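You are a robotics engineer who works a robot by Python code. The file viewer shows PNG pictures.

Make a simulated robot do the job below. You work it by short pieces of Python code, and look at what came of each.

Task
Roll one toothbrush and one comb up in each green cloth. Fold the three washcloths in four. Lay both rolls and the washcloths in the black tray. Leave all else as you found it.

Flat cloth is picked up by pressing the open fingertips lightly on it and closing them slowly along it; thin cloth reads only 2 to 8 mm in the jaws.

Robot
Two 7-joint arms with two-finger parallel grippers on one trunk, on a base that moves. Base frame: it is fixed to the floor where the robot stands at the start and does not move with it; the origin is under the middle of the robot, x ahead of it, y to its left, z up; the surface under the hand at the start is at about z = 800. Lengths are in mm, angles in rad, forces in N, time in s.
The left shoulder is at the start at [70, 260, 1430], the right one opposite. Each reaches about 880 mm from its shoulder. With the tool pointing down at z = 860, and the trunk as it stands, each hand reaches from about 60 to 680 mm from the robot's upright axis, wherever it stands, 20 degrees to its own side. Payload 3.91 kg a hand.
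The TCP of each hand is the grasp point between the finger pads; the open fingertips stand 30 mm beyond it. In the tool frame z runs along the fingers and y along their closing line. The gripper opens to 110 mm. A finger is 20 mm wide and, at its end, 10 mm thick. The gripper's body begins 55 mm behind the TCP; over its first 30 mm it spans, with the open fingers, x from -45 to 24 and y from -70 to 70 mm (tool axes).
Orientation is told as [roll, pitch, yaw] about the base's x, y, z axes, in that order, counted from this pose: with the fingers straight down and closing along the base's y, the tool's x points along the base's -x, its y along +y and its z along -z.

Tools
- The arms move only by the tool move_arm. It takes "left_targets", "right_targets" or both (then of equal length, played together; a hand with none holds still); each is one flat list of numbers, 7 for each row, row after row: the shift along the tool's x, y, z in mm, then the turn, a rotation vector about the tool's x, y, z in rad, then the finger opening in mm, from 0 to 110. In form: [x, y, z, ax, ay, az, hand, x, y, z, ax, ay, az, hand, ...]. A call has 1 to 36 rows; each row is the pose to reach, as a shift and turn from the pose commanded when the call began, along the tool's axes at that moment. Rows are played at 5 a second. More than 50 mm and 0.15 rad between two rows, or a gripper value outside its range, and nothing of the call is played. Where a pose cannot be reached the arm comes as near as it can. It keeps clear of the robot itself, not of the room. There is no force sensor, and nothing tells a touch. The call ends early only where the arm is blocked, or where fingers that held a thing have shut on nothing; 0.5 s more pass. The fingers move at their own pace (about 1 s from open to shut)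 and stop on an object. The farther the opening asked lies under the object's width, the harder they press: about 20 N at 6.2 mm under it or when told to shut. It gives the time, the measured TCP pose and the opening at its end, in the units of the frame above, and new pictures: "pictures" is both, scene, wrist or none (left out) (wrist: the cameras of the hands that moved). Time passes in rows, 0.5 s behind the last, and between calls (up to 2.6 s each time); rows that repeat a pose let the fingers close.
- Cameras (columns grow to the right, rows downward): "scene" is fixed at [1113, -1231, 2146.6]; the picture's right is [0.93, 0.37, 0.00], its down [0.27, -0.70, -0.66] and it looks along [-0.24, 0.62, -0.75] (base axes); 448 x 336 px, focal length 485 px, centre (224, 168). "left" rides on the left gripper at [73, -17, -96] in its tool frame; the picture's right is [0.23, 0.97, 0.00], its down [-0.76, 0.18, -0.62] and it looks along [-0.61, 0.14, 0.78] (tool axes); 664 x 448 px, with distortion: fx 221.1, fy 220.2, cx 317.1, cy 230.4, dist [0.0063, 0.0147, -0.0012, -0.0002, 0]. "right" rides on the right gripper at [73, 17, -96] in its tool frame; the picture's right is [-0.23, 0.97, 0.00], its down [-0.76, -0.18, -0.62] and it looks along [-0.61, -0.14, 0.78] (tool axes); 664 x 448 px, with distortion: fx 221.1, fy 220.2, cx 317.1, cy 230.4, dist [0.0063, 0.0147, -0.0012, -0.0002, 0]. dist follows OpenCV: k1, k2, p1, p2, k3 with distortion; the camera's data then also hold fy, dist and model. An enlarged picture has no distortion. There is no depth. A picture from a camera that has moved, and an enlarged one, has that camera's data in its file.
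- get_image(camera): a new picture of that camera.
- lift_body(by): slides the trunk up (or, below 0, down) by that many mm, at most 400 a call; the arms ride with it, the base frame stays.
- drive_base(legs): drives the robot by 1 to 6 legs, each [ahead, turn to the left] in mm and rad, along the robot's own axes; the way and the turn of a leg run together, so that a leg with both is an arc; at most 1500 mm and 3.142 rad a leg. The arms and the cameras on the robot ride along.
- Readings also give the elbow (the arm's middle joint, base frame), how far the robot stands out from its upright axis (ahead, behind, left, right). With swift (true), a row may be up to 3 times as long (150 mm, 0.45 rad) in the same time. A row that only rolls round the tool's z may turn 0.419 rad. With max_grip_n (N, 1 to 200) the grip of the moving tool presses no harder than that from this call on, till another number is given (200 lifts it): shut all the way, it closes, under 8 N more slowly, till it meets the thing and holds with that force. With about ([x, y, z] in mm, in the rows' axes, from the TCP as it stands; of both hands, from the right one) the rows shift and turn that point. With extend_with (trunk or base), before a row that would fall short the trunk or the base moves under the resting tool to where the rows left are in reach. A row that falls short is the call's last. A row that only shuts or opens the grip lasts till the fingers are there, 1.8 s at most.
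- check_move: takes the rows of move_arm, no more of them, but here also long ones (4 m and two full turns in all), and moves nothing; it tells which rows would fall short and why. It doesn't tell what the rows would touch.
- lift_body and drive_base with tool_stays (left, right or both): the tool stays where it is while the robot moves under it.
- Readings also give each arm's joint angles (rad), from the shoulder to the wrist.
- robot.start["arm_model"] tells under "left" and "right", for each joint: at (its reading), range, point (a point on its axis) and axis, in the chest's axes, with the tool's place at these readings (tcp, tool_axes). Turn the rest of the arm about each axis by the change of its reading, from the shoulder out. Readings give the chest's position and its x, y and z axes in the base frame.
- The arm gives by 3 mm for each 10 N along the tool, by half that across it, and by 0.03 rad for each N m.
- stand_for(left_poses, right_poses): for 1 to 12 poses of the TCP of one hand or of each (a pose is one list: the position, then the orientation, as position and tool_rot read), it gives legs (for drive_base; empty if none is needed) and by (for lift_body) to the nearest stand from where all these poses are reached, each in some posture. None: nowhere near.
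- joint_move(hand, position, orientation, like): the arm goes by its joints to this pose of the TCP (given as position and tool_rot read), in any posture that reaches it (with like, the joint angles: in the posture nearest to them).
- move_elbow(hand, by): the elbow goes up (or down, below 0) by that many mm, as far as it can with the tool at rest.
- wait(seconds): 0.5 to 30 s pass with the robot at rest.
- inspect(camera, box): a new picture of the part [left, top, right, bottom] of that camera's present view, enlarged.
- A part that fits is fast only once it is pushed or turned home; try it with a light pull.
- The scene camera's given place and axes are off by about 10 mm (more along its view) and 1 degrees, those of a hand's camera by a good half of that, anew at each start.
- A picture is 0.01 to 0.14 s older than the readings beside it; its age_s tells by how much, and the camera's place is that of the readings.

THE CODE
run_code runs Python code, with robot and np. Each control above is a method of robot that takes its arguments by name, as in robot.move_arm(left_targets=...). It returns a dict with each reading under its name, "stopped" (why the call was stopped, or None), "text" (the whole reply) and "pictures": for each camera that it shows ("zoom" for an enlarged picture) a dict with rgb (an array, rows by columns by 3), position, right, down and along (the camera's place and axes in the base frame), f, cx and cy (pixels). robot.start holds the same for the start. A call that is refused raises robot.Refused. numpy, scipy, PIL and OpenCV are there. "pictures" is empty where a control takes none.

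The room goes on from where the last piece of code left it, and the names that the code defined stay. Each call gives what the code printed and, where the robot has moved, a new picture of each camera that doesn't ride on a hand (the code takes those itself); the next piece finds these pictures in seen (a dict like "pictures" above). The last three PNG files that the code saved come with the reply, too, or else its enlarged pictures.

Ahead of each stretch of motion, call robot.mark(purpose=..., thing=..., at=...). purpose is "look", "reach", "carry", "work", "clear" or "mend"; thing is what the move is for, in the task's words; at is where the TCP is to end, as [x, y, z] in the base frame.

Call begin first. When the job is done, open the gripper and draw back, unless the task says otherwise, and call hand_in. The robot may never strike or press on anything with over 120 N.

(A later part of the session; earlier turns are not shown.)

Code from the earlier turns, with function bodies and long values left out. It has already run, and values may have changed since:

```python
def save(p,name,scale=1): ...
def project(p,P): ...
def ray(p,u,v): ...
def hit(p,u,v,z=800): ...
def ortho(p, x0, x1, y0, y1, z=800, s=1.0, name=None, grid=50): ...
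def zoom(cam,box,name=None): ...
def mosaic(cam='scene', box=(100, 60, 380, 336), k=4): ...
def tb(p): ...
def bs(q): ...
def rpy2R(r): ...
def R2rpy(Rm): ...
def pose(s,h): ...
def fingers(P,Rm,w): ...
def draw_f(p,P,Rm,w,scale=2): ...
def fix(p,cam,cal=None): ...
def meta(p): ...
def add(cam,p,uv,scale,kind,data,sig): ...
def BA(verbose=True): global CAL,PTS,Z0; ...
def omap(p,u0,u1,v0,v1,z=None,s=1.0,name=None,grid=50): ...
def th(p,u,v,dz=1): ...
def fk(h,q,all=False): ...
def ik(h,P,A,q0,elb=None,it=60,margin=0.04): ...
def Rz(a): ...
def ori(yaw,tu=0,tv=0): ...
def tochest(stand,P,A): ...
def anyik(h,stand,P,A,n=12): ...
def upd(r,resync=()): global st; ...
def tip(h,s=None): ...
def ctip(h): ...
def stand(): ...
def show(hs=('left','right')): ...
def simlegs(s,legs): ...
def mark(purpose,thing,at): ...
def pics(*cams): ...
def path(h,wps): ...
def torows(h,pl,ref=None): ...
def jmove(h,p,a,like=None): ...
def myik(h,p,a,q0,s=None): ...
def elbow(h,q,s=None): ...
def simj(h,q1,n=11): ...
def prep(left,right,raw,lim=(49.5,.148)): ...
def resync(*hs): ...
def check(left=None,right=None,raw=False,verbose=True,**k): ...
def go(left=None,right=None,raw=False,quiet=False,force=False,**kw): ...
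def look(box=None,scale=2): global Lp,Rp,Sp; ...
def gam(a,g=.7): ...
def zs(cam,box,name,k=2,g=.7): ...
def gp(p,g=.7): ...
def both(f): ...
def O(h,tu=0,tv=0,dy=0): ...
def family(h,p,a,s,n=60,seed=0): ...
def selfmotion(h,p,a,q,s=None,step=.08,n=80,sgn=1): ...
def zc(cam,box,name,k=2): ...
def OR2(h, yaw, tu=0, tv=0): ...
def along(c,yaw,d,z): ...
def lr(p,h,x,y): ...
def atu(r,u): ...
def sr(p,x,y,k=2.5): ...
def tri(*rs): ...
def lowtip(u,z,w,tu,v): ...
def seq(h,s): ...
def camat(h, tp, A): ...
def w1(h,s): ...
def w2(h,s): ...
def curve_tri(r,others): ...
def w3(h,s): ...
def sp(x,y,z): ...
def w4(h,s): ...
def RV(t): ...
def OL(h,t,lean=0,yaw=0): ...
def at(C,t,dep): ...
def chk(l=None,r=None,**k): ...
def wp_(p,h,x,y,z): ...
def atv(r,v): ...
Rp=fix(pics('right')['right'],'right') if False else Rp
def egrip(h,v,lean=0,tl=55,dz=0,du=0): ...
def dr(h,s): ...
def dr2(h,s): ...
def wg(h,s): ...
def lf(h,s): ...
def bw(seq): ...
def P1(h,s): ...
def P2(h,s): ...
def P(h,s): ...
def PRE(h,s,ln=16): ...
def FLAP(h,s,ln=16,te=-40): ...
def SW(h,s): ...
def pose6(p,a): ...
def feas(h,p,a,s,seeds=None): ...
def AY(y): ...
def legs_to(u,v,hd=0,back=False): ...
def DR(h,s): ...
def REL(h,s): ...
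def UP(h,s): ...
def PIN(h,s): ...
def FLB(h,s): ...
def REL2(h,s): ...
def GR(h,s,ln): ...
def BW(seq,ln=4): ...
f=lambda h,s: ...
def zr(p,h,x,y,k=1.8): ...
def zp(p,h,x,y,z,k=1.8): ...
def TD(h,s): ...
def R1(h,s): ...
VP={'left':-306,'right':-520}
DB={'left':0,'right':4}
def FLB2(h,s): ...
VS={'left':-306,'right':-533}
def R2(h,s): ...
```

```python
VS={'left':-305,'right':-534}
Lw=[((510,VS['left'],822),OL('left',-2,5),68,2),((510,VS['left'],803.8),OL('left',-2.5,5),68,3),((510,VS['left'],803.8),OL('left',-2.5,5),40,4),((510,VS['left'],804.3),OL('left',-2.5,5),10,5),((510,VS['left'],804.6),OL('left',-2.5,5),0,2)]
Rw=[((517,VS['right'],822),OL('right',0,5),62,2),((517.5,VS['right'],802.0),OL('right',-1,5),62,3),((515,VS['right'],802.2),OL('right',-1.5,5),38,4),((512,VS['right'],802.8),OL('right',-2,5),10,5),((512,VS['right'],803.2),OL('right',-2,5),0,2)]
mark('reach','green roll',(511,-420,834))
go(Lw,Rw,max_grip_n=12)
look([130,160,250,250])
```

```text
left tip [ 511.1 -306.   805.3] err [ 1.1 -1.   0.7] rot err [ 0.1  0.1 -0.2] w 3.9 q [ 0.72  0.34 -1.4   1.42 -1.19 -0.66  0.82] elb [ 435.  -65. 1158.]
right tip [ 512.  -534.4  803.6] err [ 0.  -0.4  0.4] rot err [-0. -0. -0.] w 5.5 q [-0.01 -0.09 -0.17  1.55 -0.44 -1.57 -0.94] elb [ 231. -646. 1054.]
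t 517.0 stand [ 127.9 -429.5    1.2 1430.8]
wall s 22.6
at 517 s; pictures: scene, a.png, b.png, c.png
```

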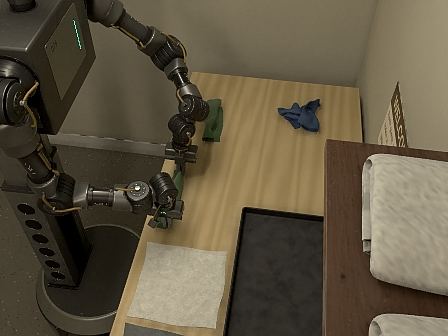

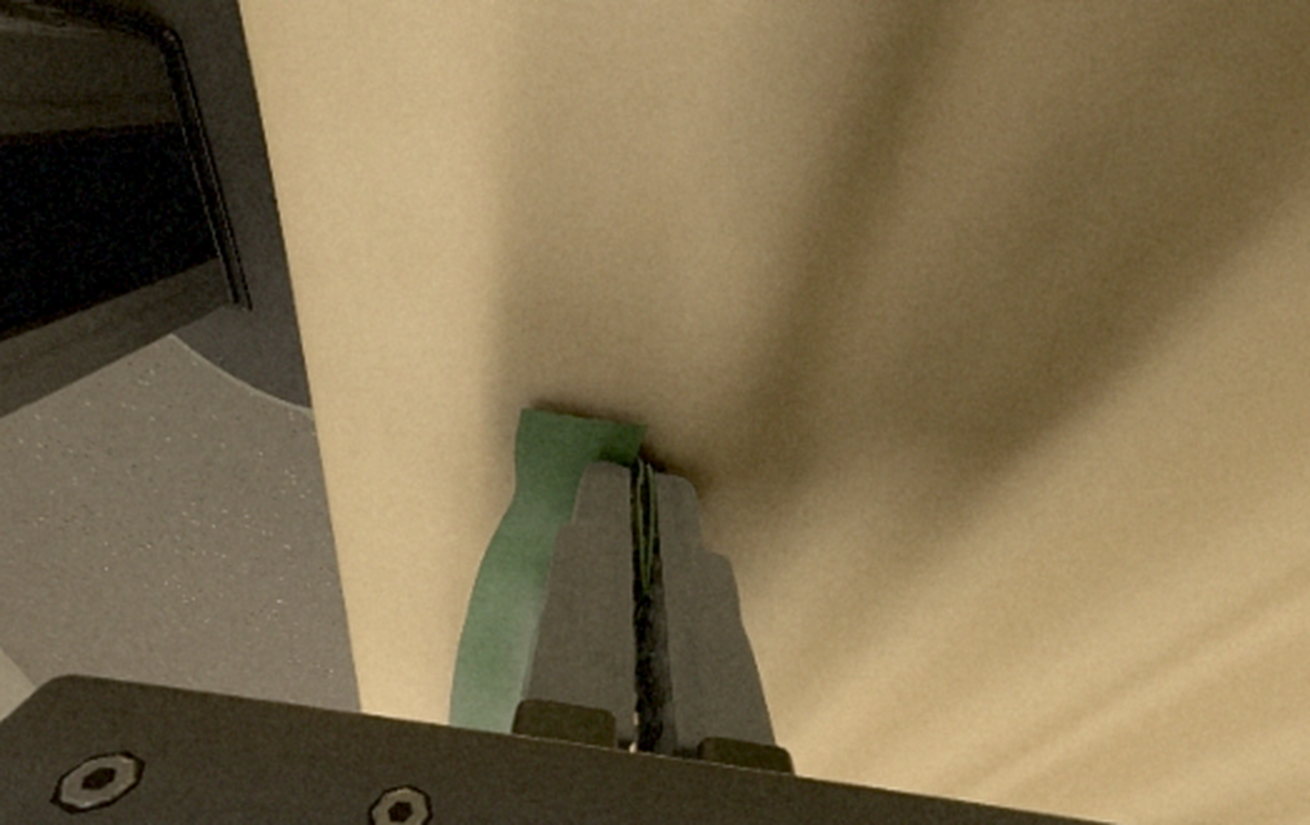

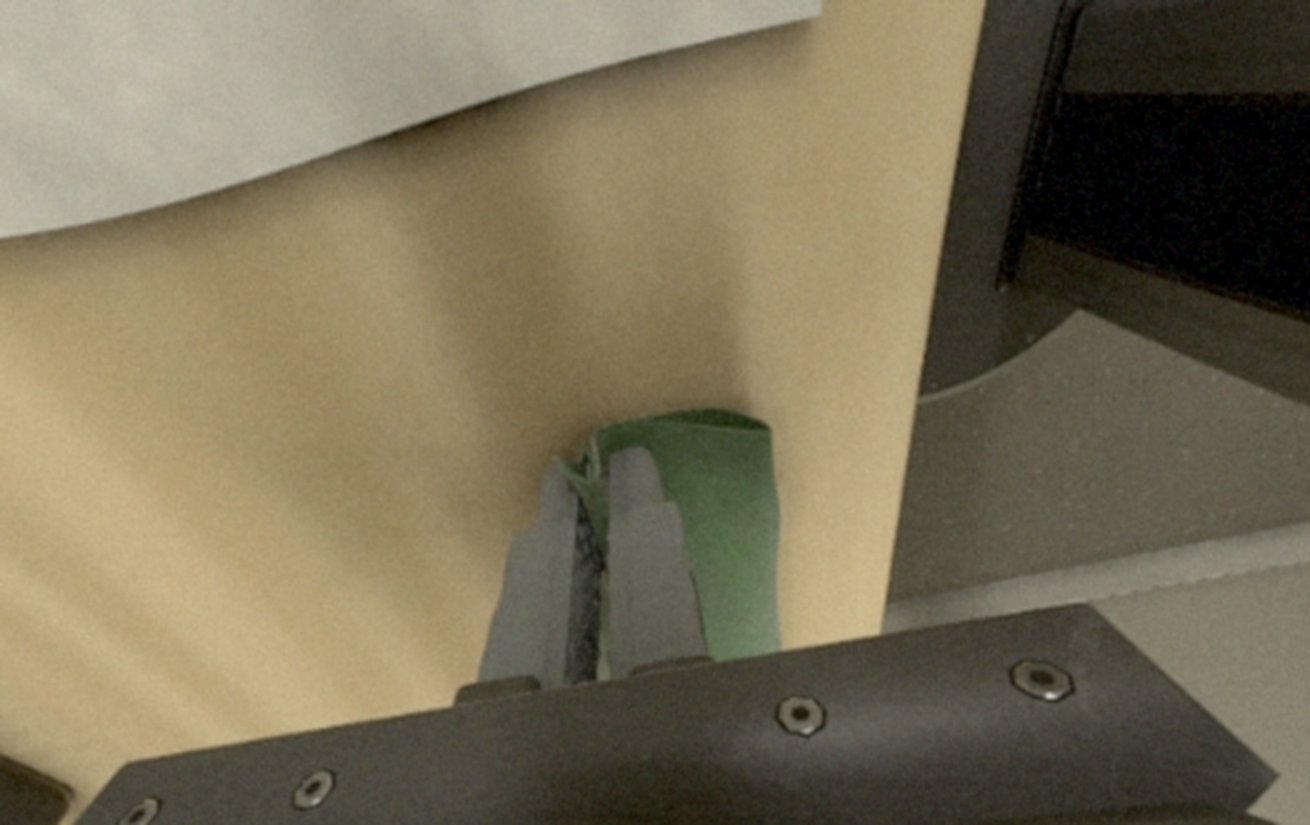

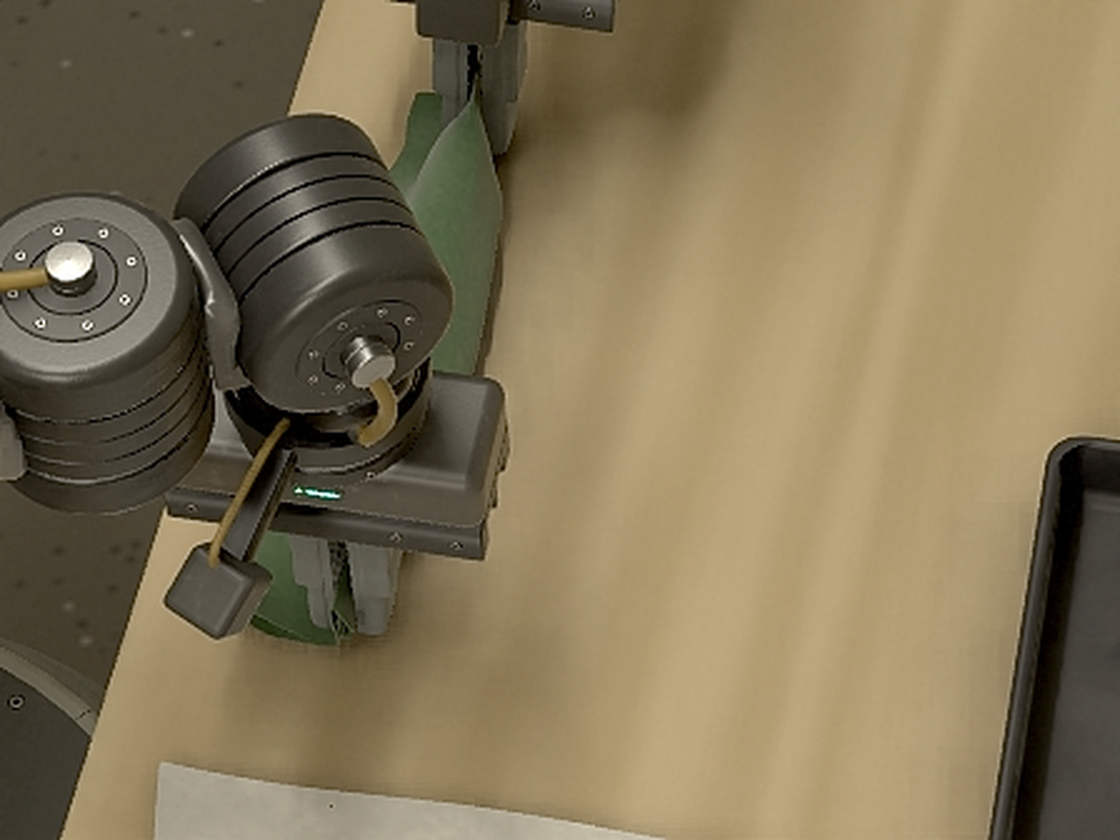

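```python
zs('left',[275,150,385,260],'a.png',k=2.2,g=.6); zs('right',[270,150,390,260],'b.png',k=2.2,g=.6); zs('scene',[148,208,184,236],'c.png',k=2.5,g=.6)
```

```text
at 517 s; pictures: a.png, b.png, c.png
```

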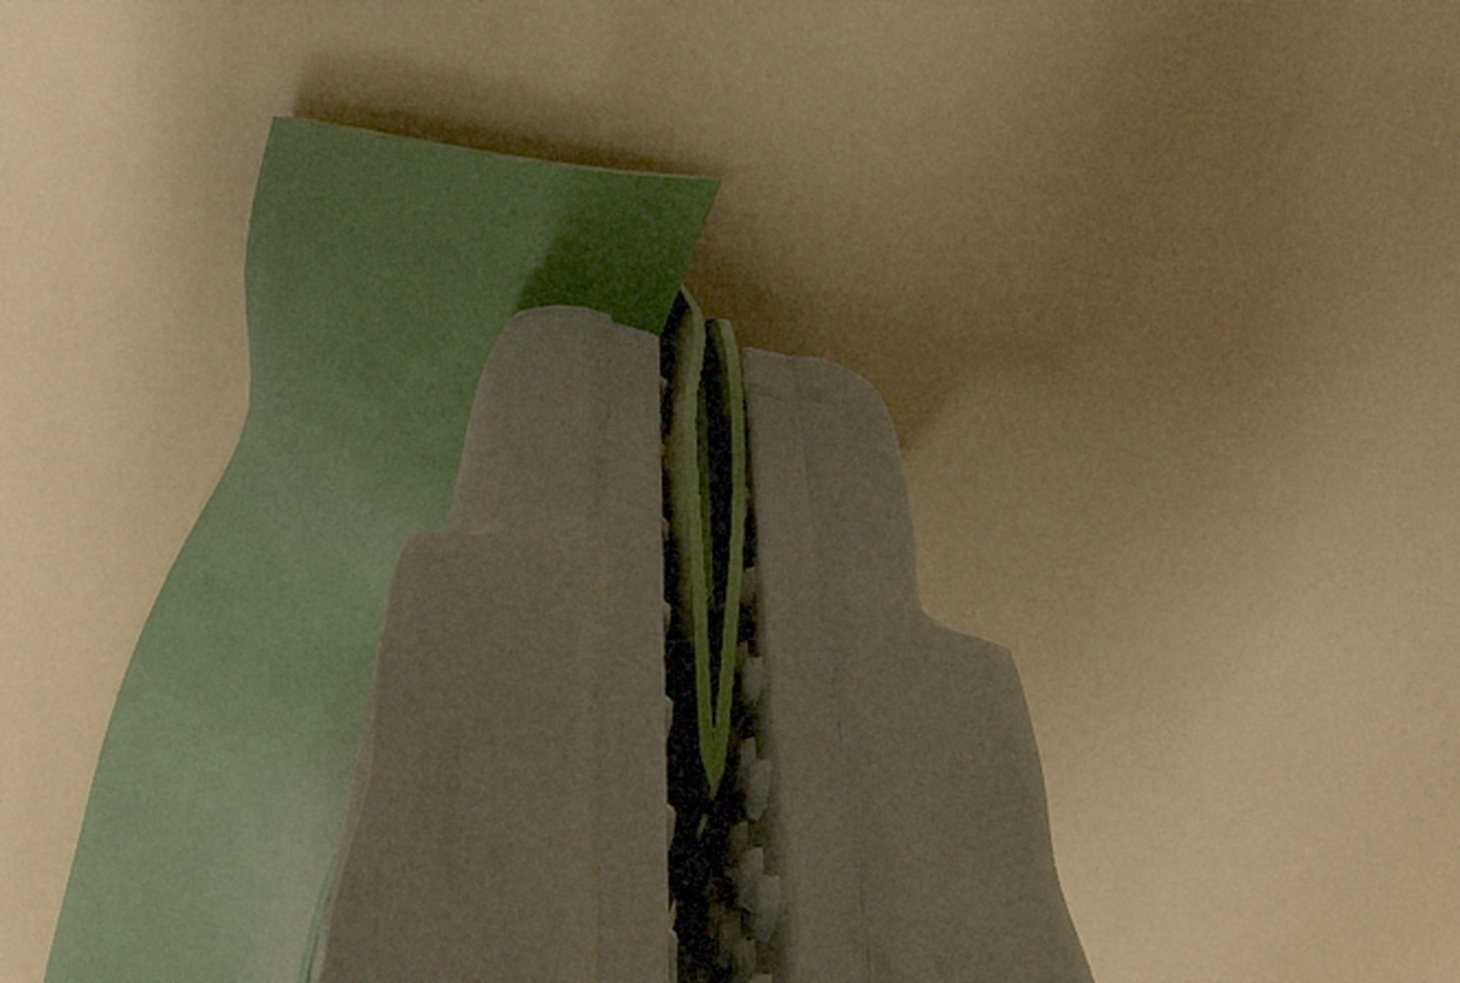

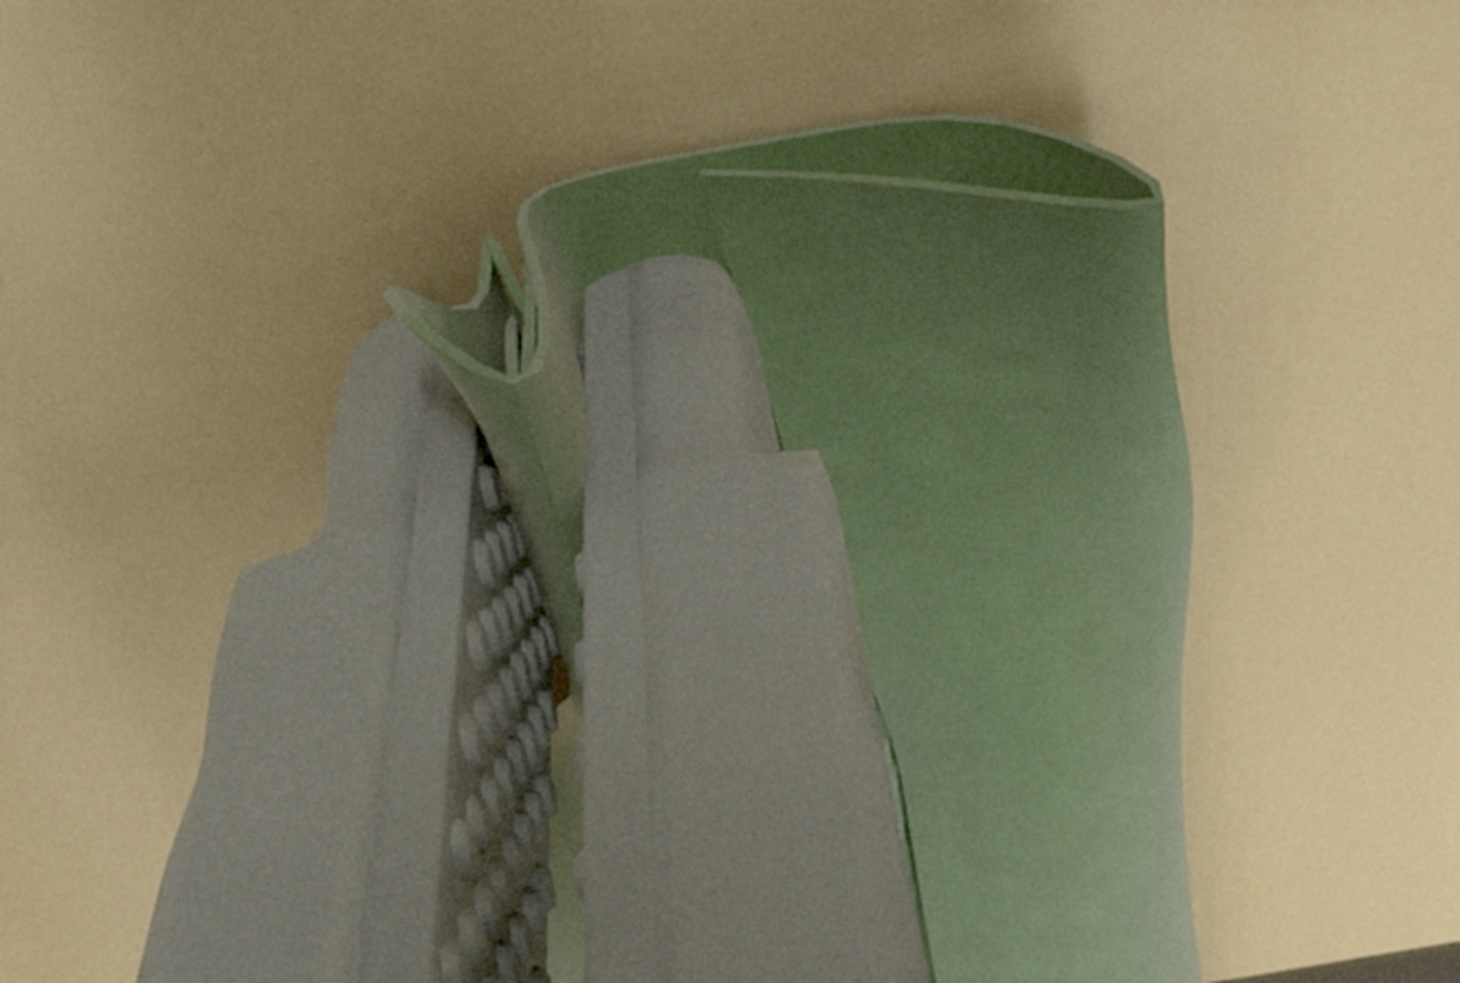

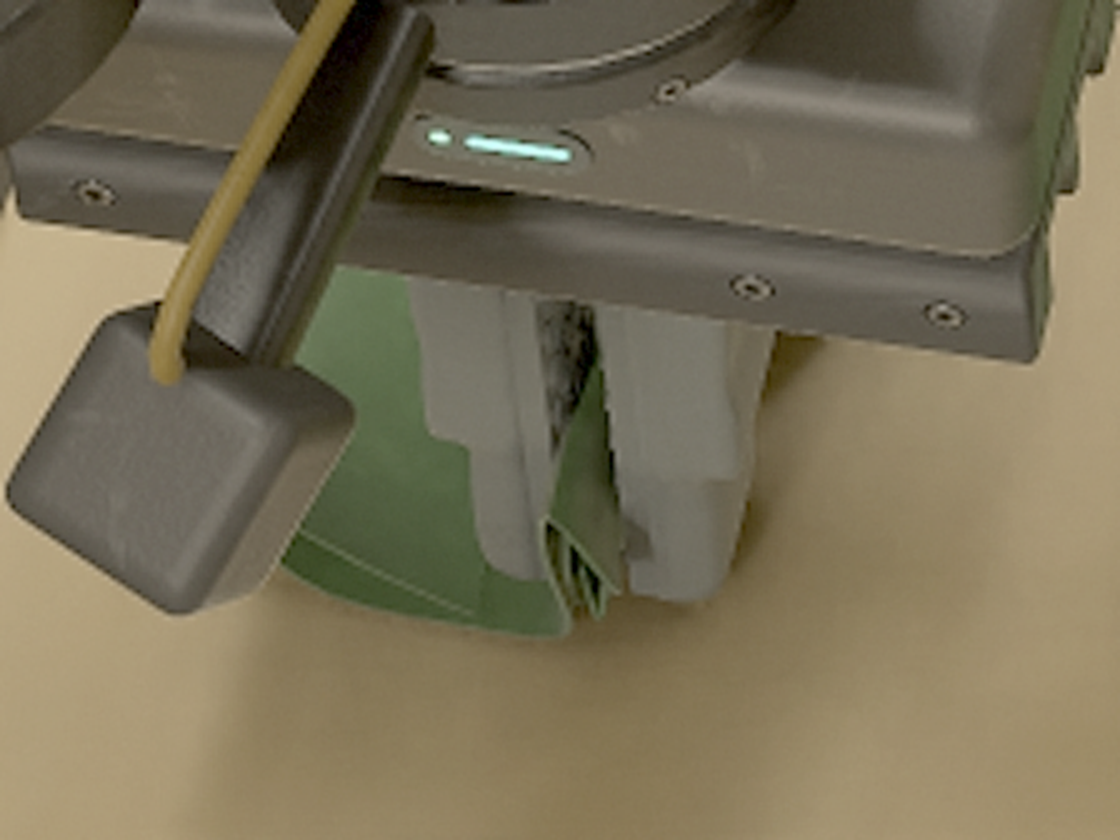

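```python
zb=zs('right',[290,205,335,250],'b.png',k=2.2,g=.55); zs('left',[300,215,360,300],'a.png',k=2.2,g=.55); zs('scene',[160,165,196,205],'c.png',k=2.5,g=.6)
```

```text
at 517 s; pictures: b.png, a.png, c.png
```

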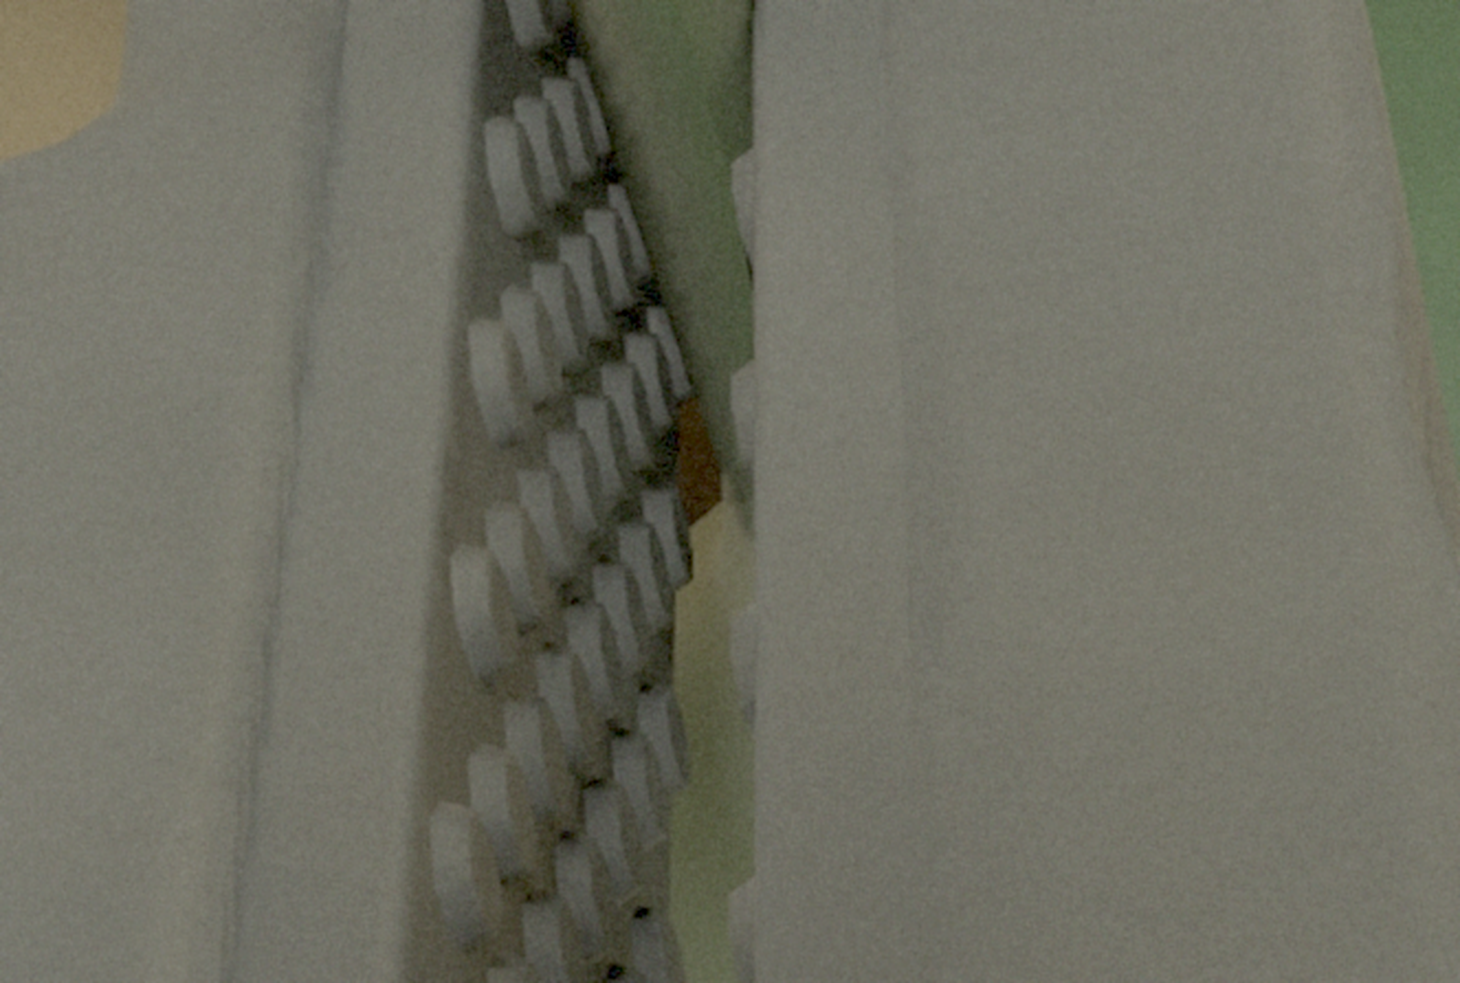

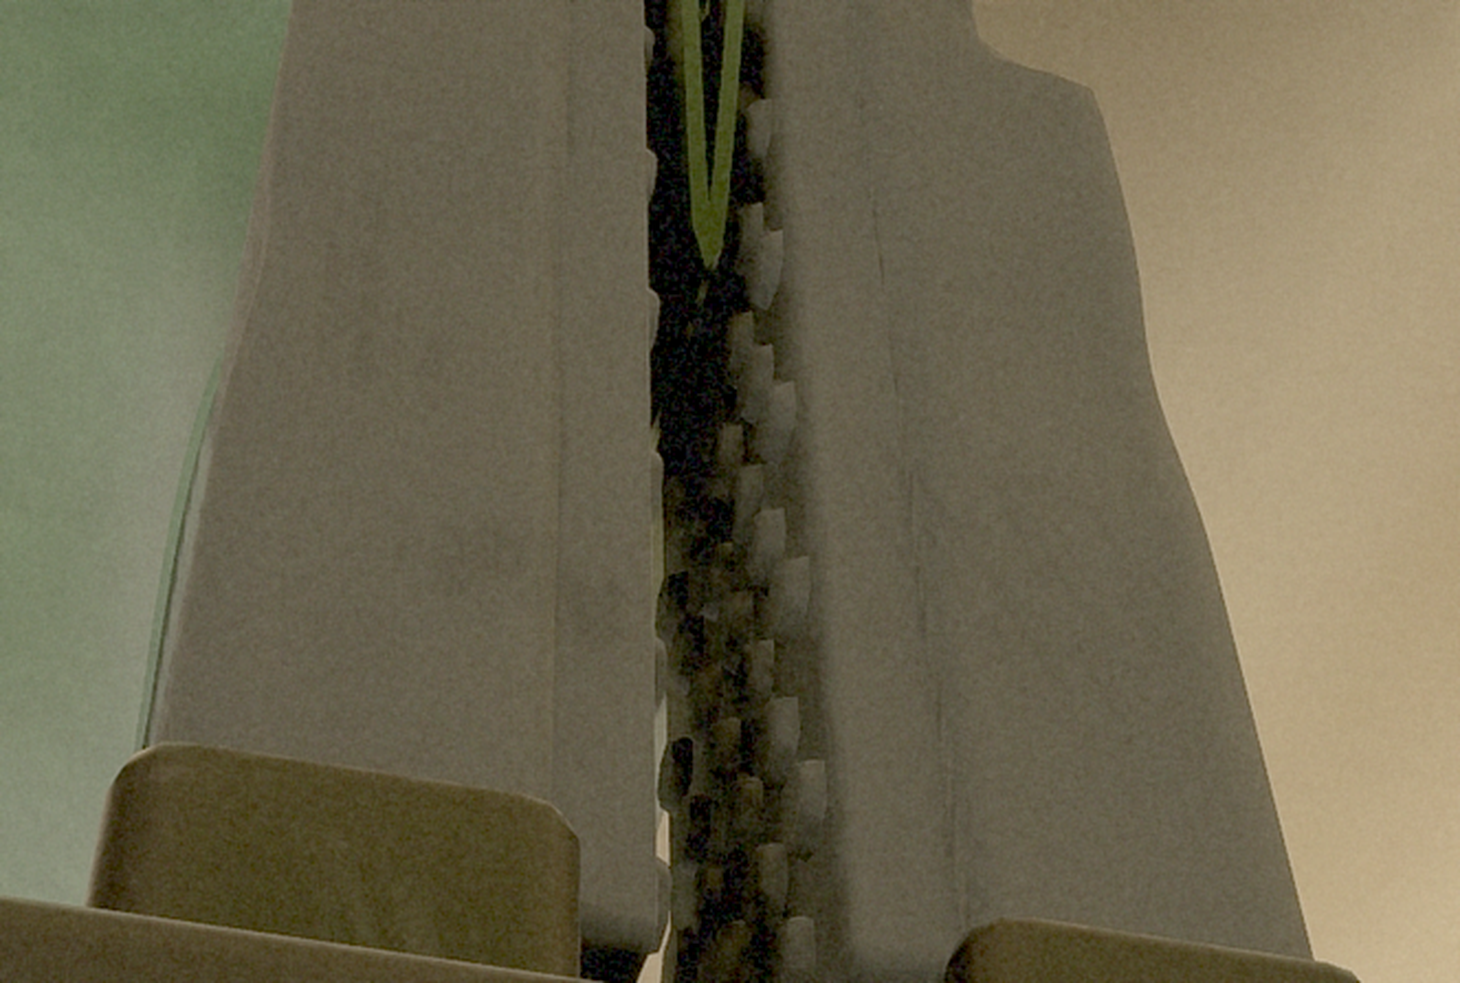

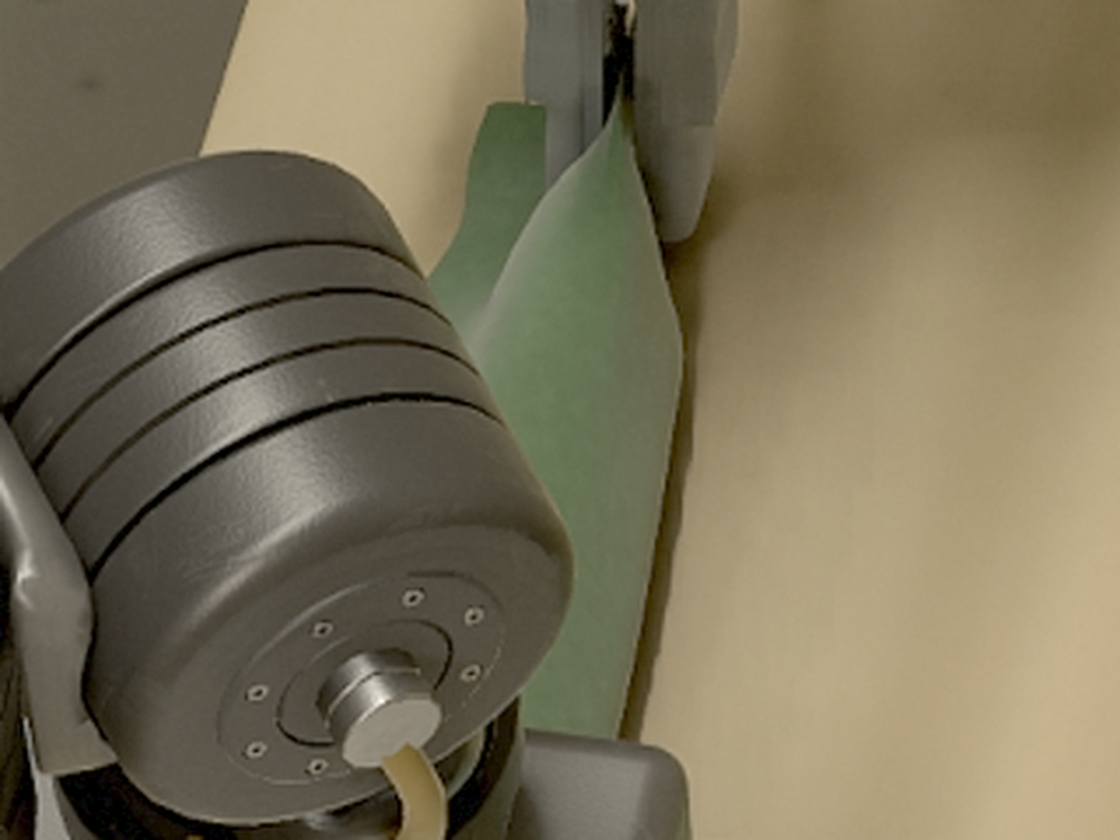

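```python
print(np.round(robot.start['arm_model']['right']['range'],2).tolist())
UU={'left':510,'right':512}; VV=dict(VS); ZO={'left':0.7,'right':-0.7}
def EP(seq,ln=5): return both(lambda h,s:[((UU[h]+du,VV[h]+dv,z+ZO[h]),OL(h,t,ln),w,n) for (du,dv,z,t,w,n) in seq])
mark('work','green roll',(560,-410,905))
go(*EP([(0,0,812,0,0,2),(15,3,845,8,0,3),(55,10,878,22,0,4)]))
look([130,140,250,230])
```

```text
[[-1.15, 2.97], [-0.4, 2.57], [-2.57, 2.57], [0.03, 2.51], [-1.47, 1.47], [-2.01, 2.01], [-3.0, 3.0]]
left tip [ 566.1 -295.4  879.4] err [ 1.1 -0.4  0.7] rot err [-0.1 -0.   0.2] w 3.9 q [ 0.74  0.48 -1.42  1.8  -0.99 -1.05  0.8 ] elb [ 427.  -14. 1175.]
right tip [ 567.1 -524.   877.9] err [0.1 0.  0.6] rot err [ 0.1  0.1 -0.2] w 5.2 q [ 0.08  0.22 -0.63  1.83 -0.27 -1.4  -0.62] elb [ 257. -751. 1060.]
t 519.5 stand [ 127.8 -429.     1.2 1430.8]
wall s 17.5
at 520 s; pictures: scene, a.png, b.png, c.png
```

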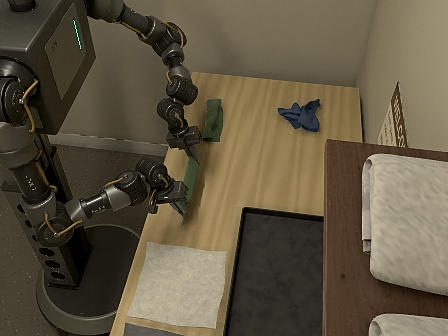

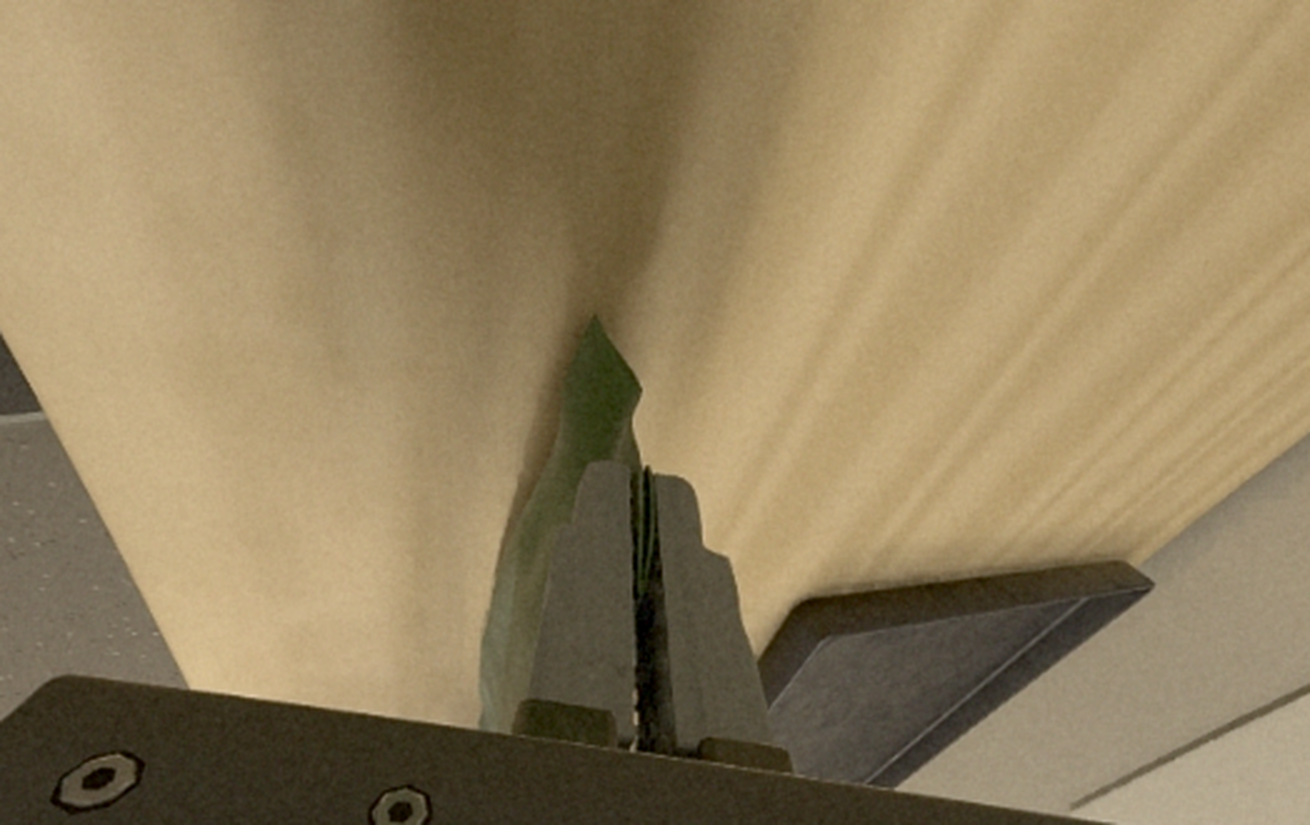

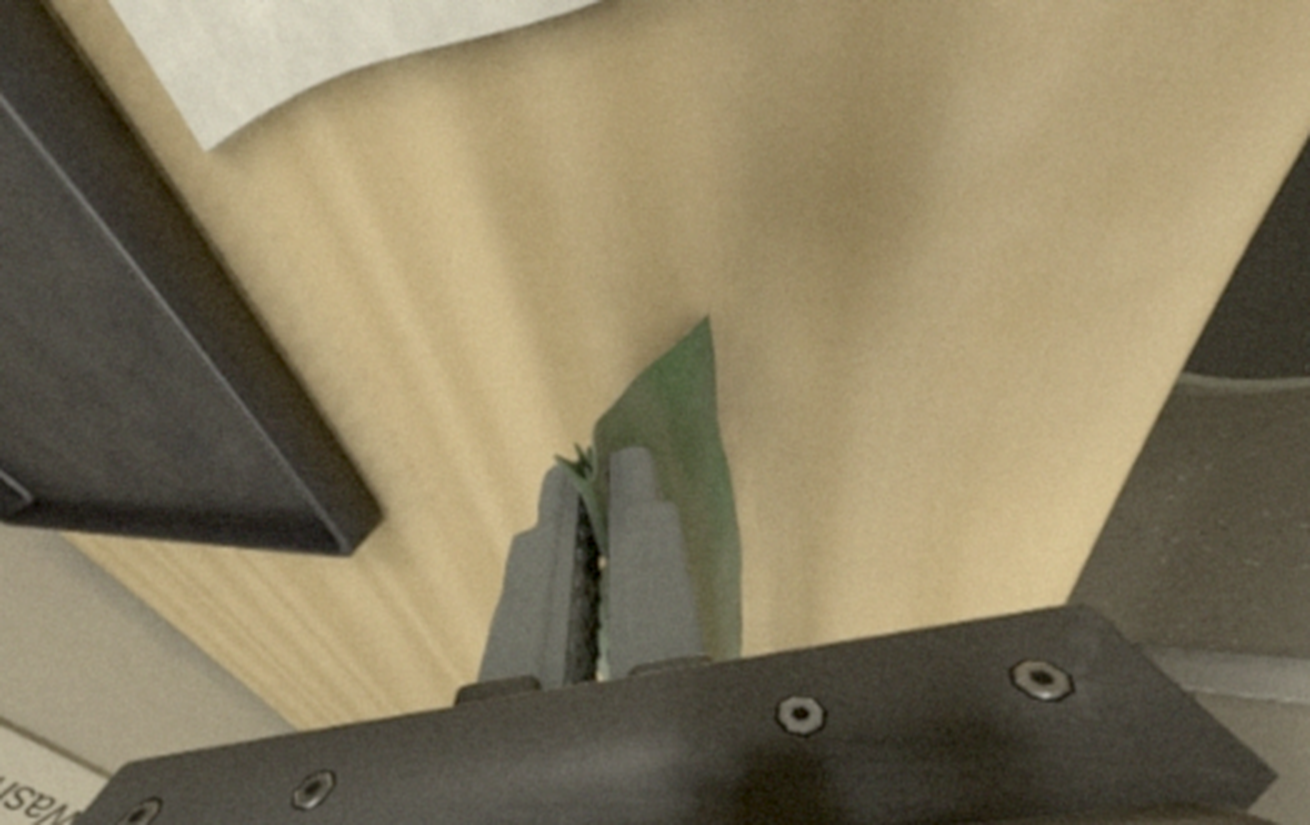

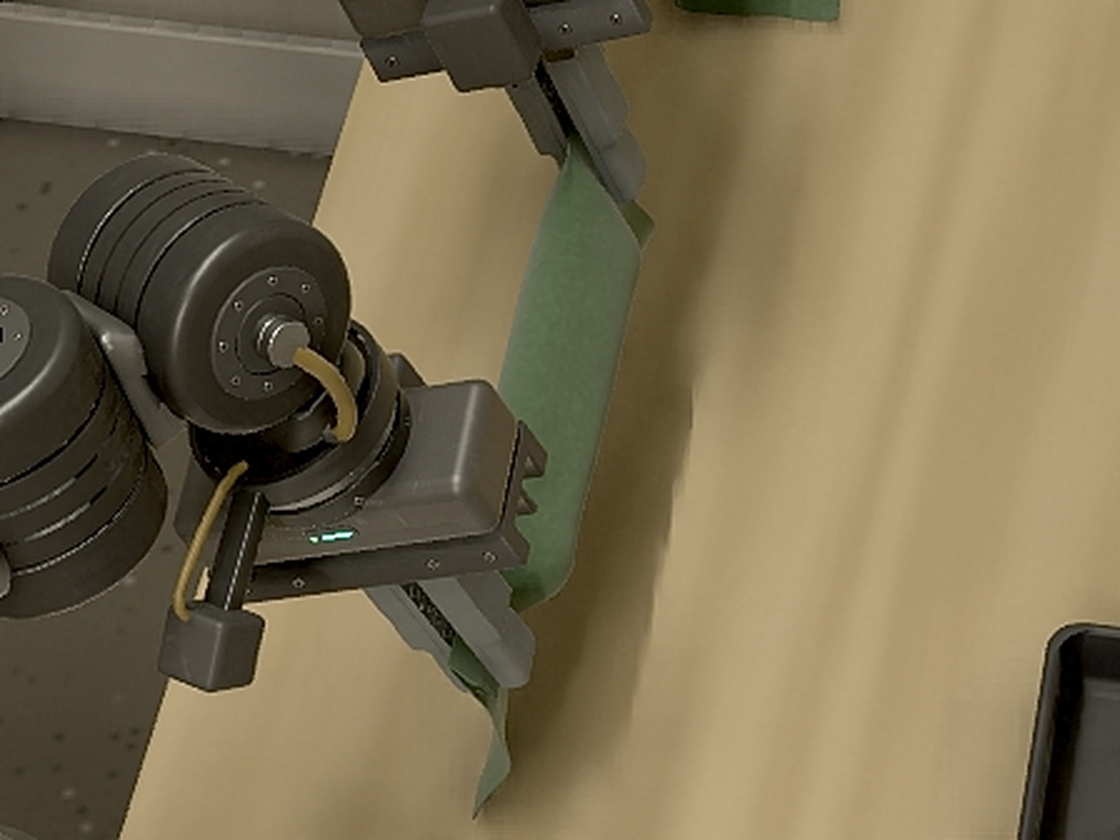

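```python
print('R corner',tri(sr(Sp,473,820),lr(Rp,'right',710,315)))
print('R crease',tri(sr(Sp,510,765),lr(Rp,'right',640,378)))
print('L crease',tri(sr(Sp,655,226),lr(Lp,'left',643,390)))
print('L corner',[wp_(Lp,'left',595,315,z) for z in (801,805,810,815,820)])
print('mid edge L',[wp_(Lp,'left',482,650,z) for z in (801,810,820)],'R',[wp_(Rp,'right',742,560,z) for z in (801,810,820)])
zs('left',[230,110,370,300],'a.png',k=1.8,g=.6); zs('right',[270,110,400,270],'b.png',k=1.8,g=.6)
```

```text
R corner (array([ 556.2, -535.8,  798.5]), [0.5, 0.5])
R crease (array([ 570.8, -531.9,  830.8]), [0.9, 0.9])
L crease (array([ 579. , -281.6,  844.7]), [0.2, 0.2])
L corner [array([ 579.1, -278.9,  801. ]), array([ 577.5, -277.5,  805. ]), array([ 575.4, -275.7,  810. ]), array([ 573.4, -273.9,  815. ]), array([ 571.3, -272.1,  820. ])]
mid edge L [array([ 553.6, -447.6,  801. ]), array([ 551.2, -435.6,  810. ]), array([ 548.6, -422.2,  820. ])] R [array([ 554.2, -428.5,  801. ]), array([ 551.8, -437.1,  810. ]), array([ 549.1, -446.7,  820. ])]
at 520 s; pictures: a.png, b.png
```

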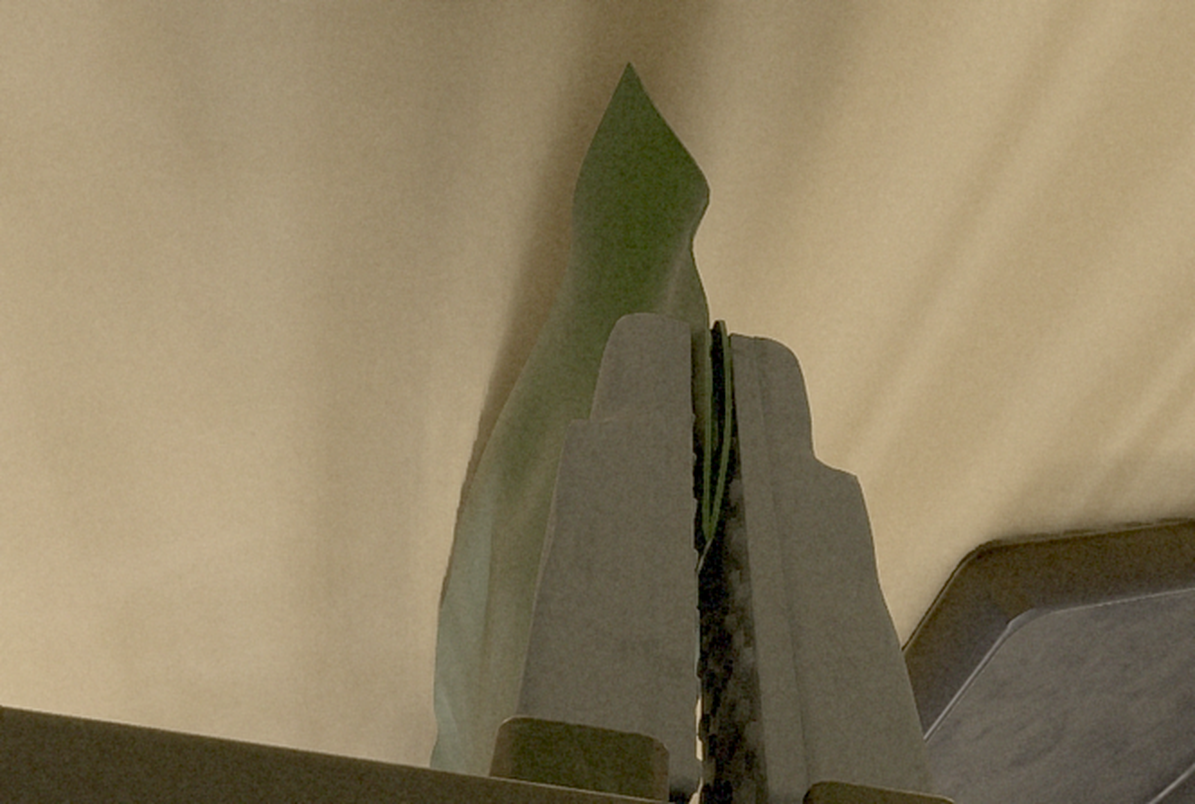

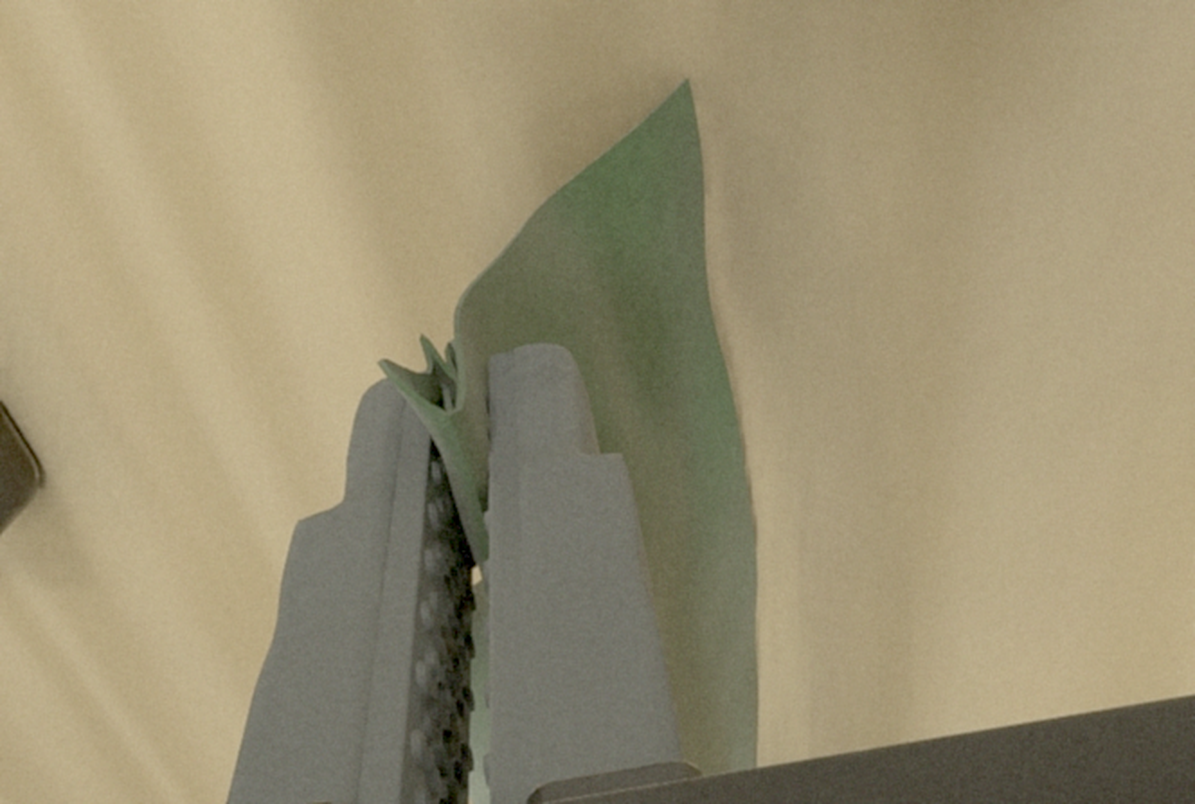

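```python
mark('work','green roll',(470,-405,862))
go(*EP([(36,12,877,26,0,2),(6,14,864,30,0,3),(-17,15,848,29,0,3),(-28,15,835,22,0,2)]))
look([130,150,250,240])
```

```text
left tip [ 482.9 -291.   836.6] err [ 0.9 -1.   0.9] rot err [-0.2  0.2 -0. ] w 3.9 q [ 0.65  0.55 -1.66  1.88 -0.55 -1.16  0.6 ] elb [ 391.    7. 1159.]
right tip [ 484.  -519.2  834.4] err [ 0.  -0.2  0.1] rot err [-0.1  0.1 -0.1] w 5.2 q [ 0.19  0.44 -1.19  1.86 -0.   -1.3  -0.32] elb [ 284. -822. 1085.]
t 522.8 stand [ 127.6 -429.4    1.2 1430.8]
wall s 17.6
at 523 s; pictures: scene, a.png, b.png, c.png
```

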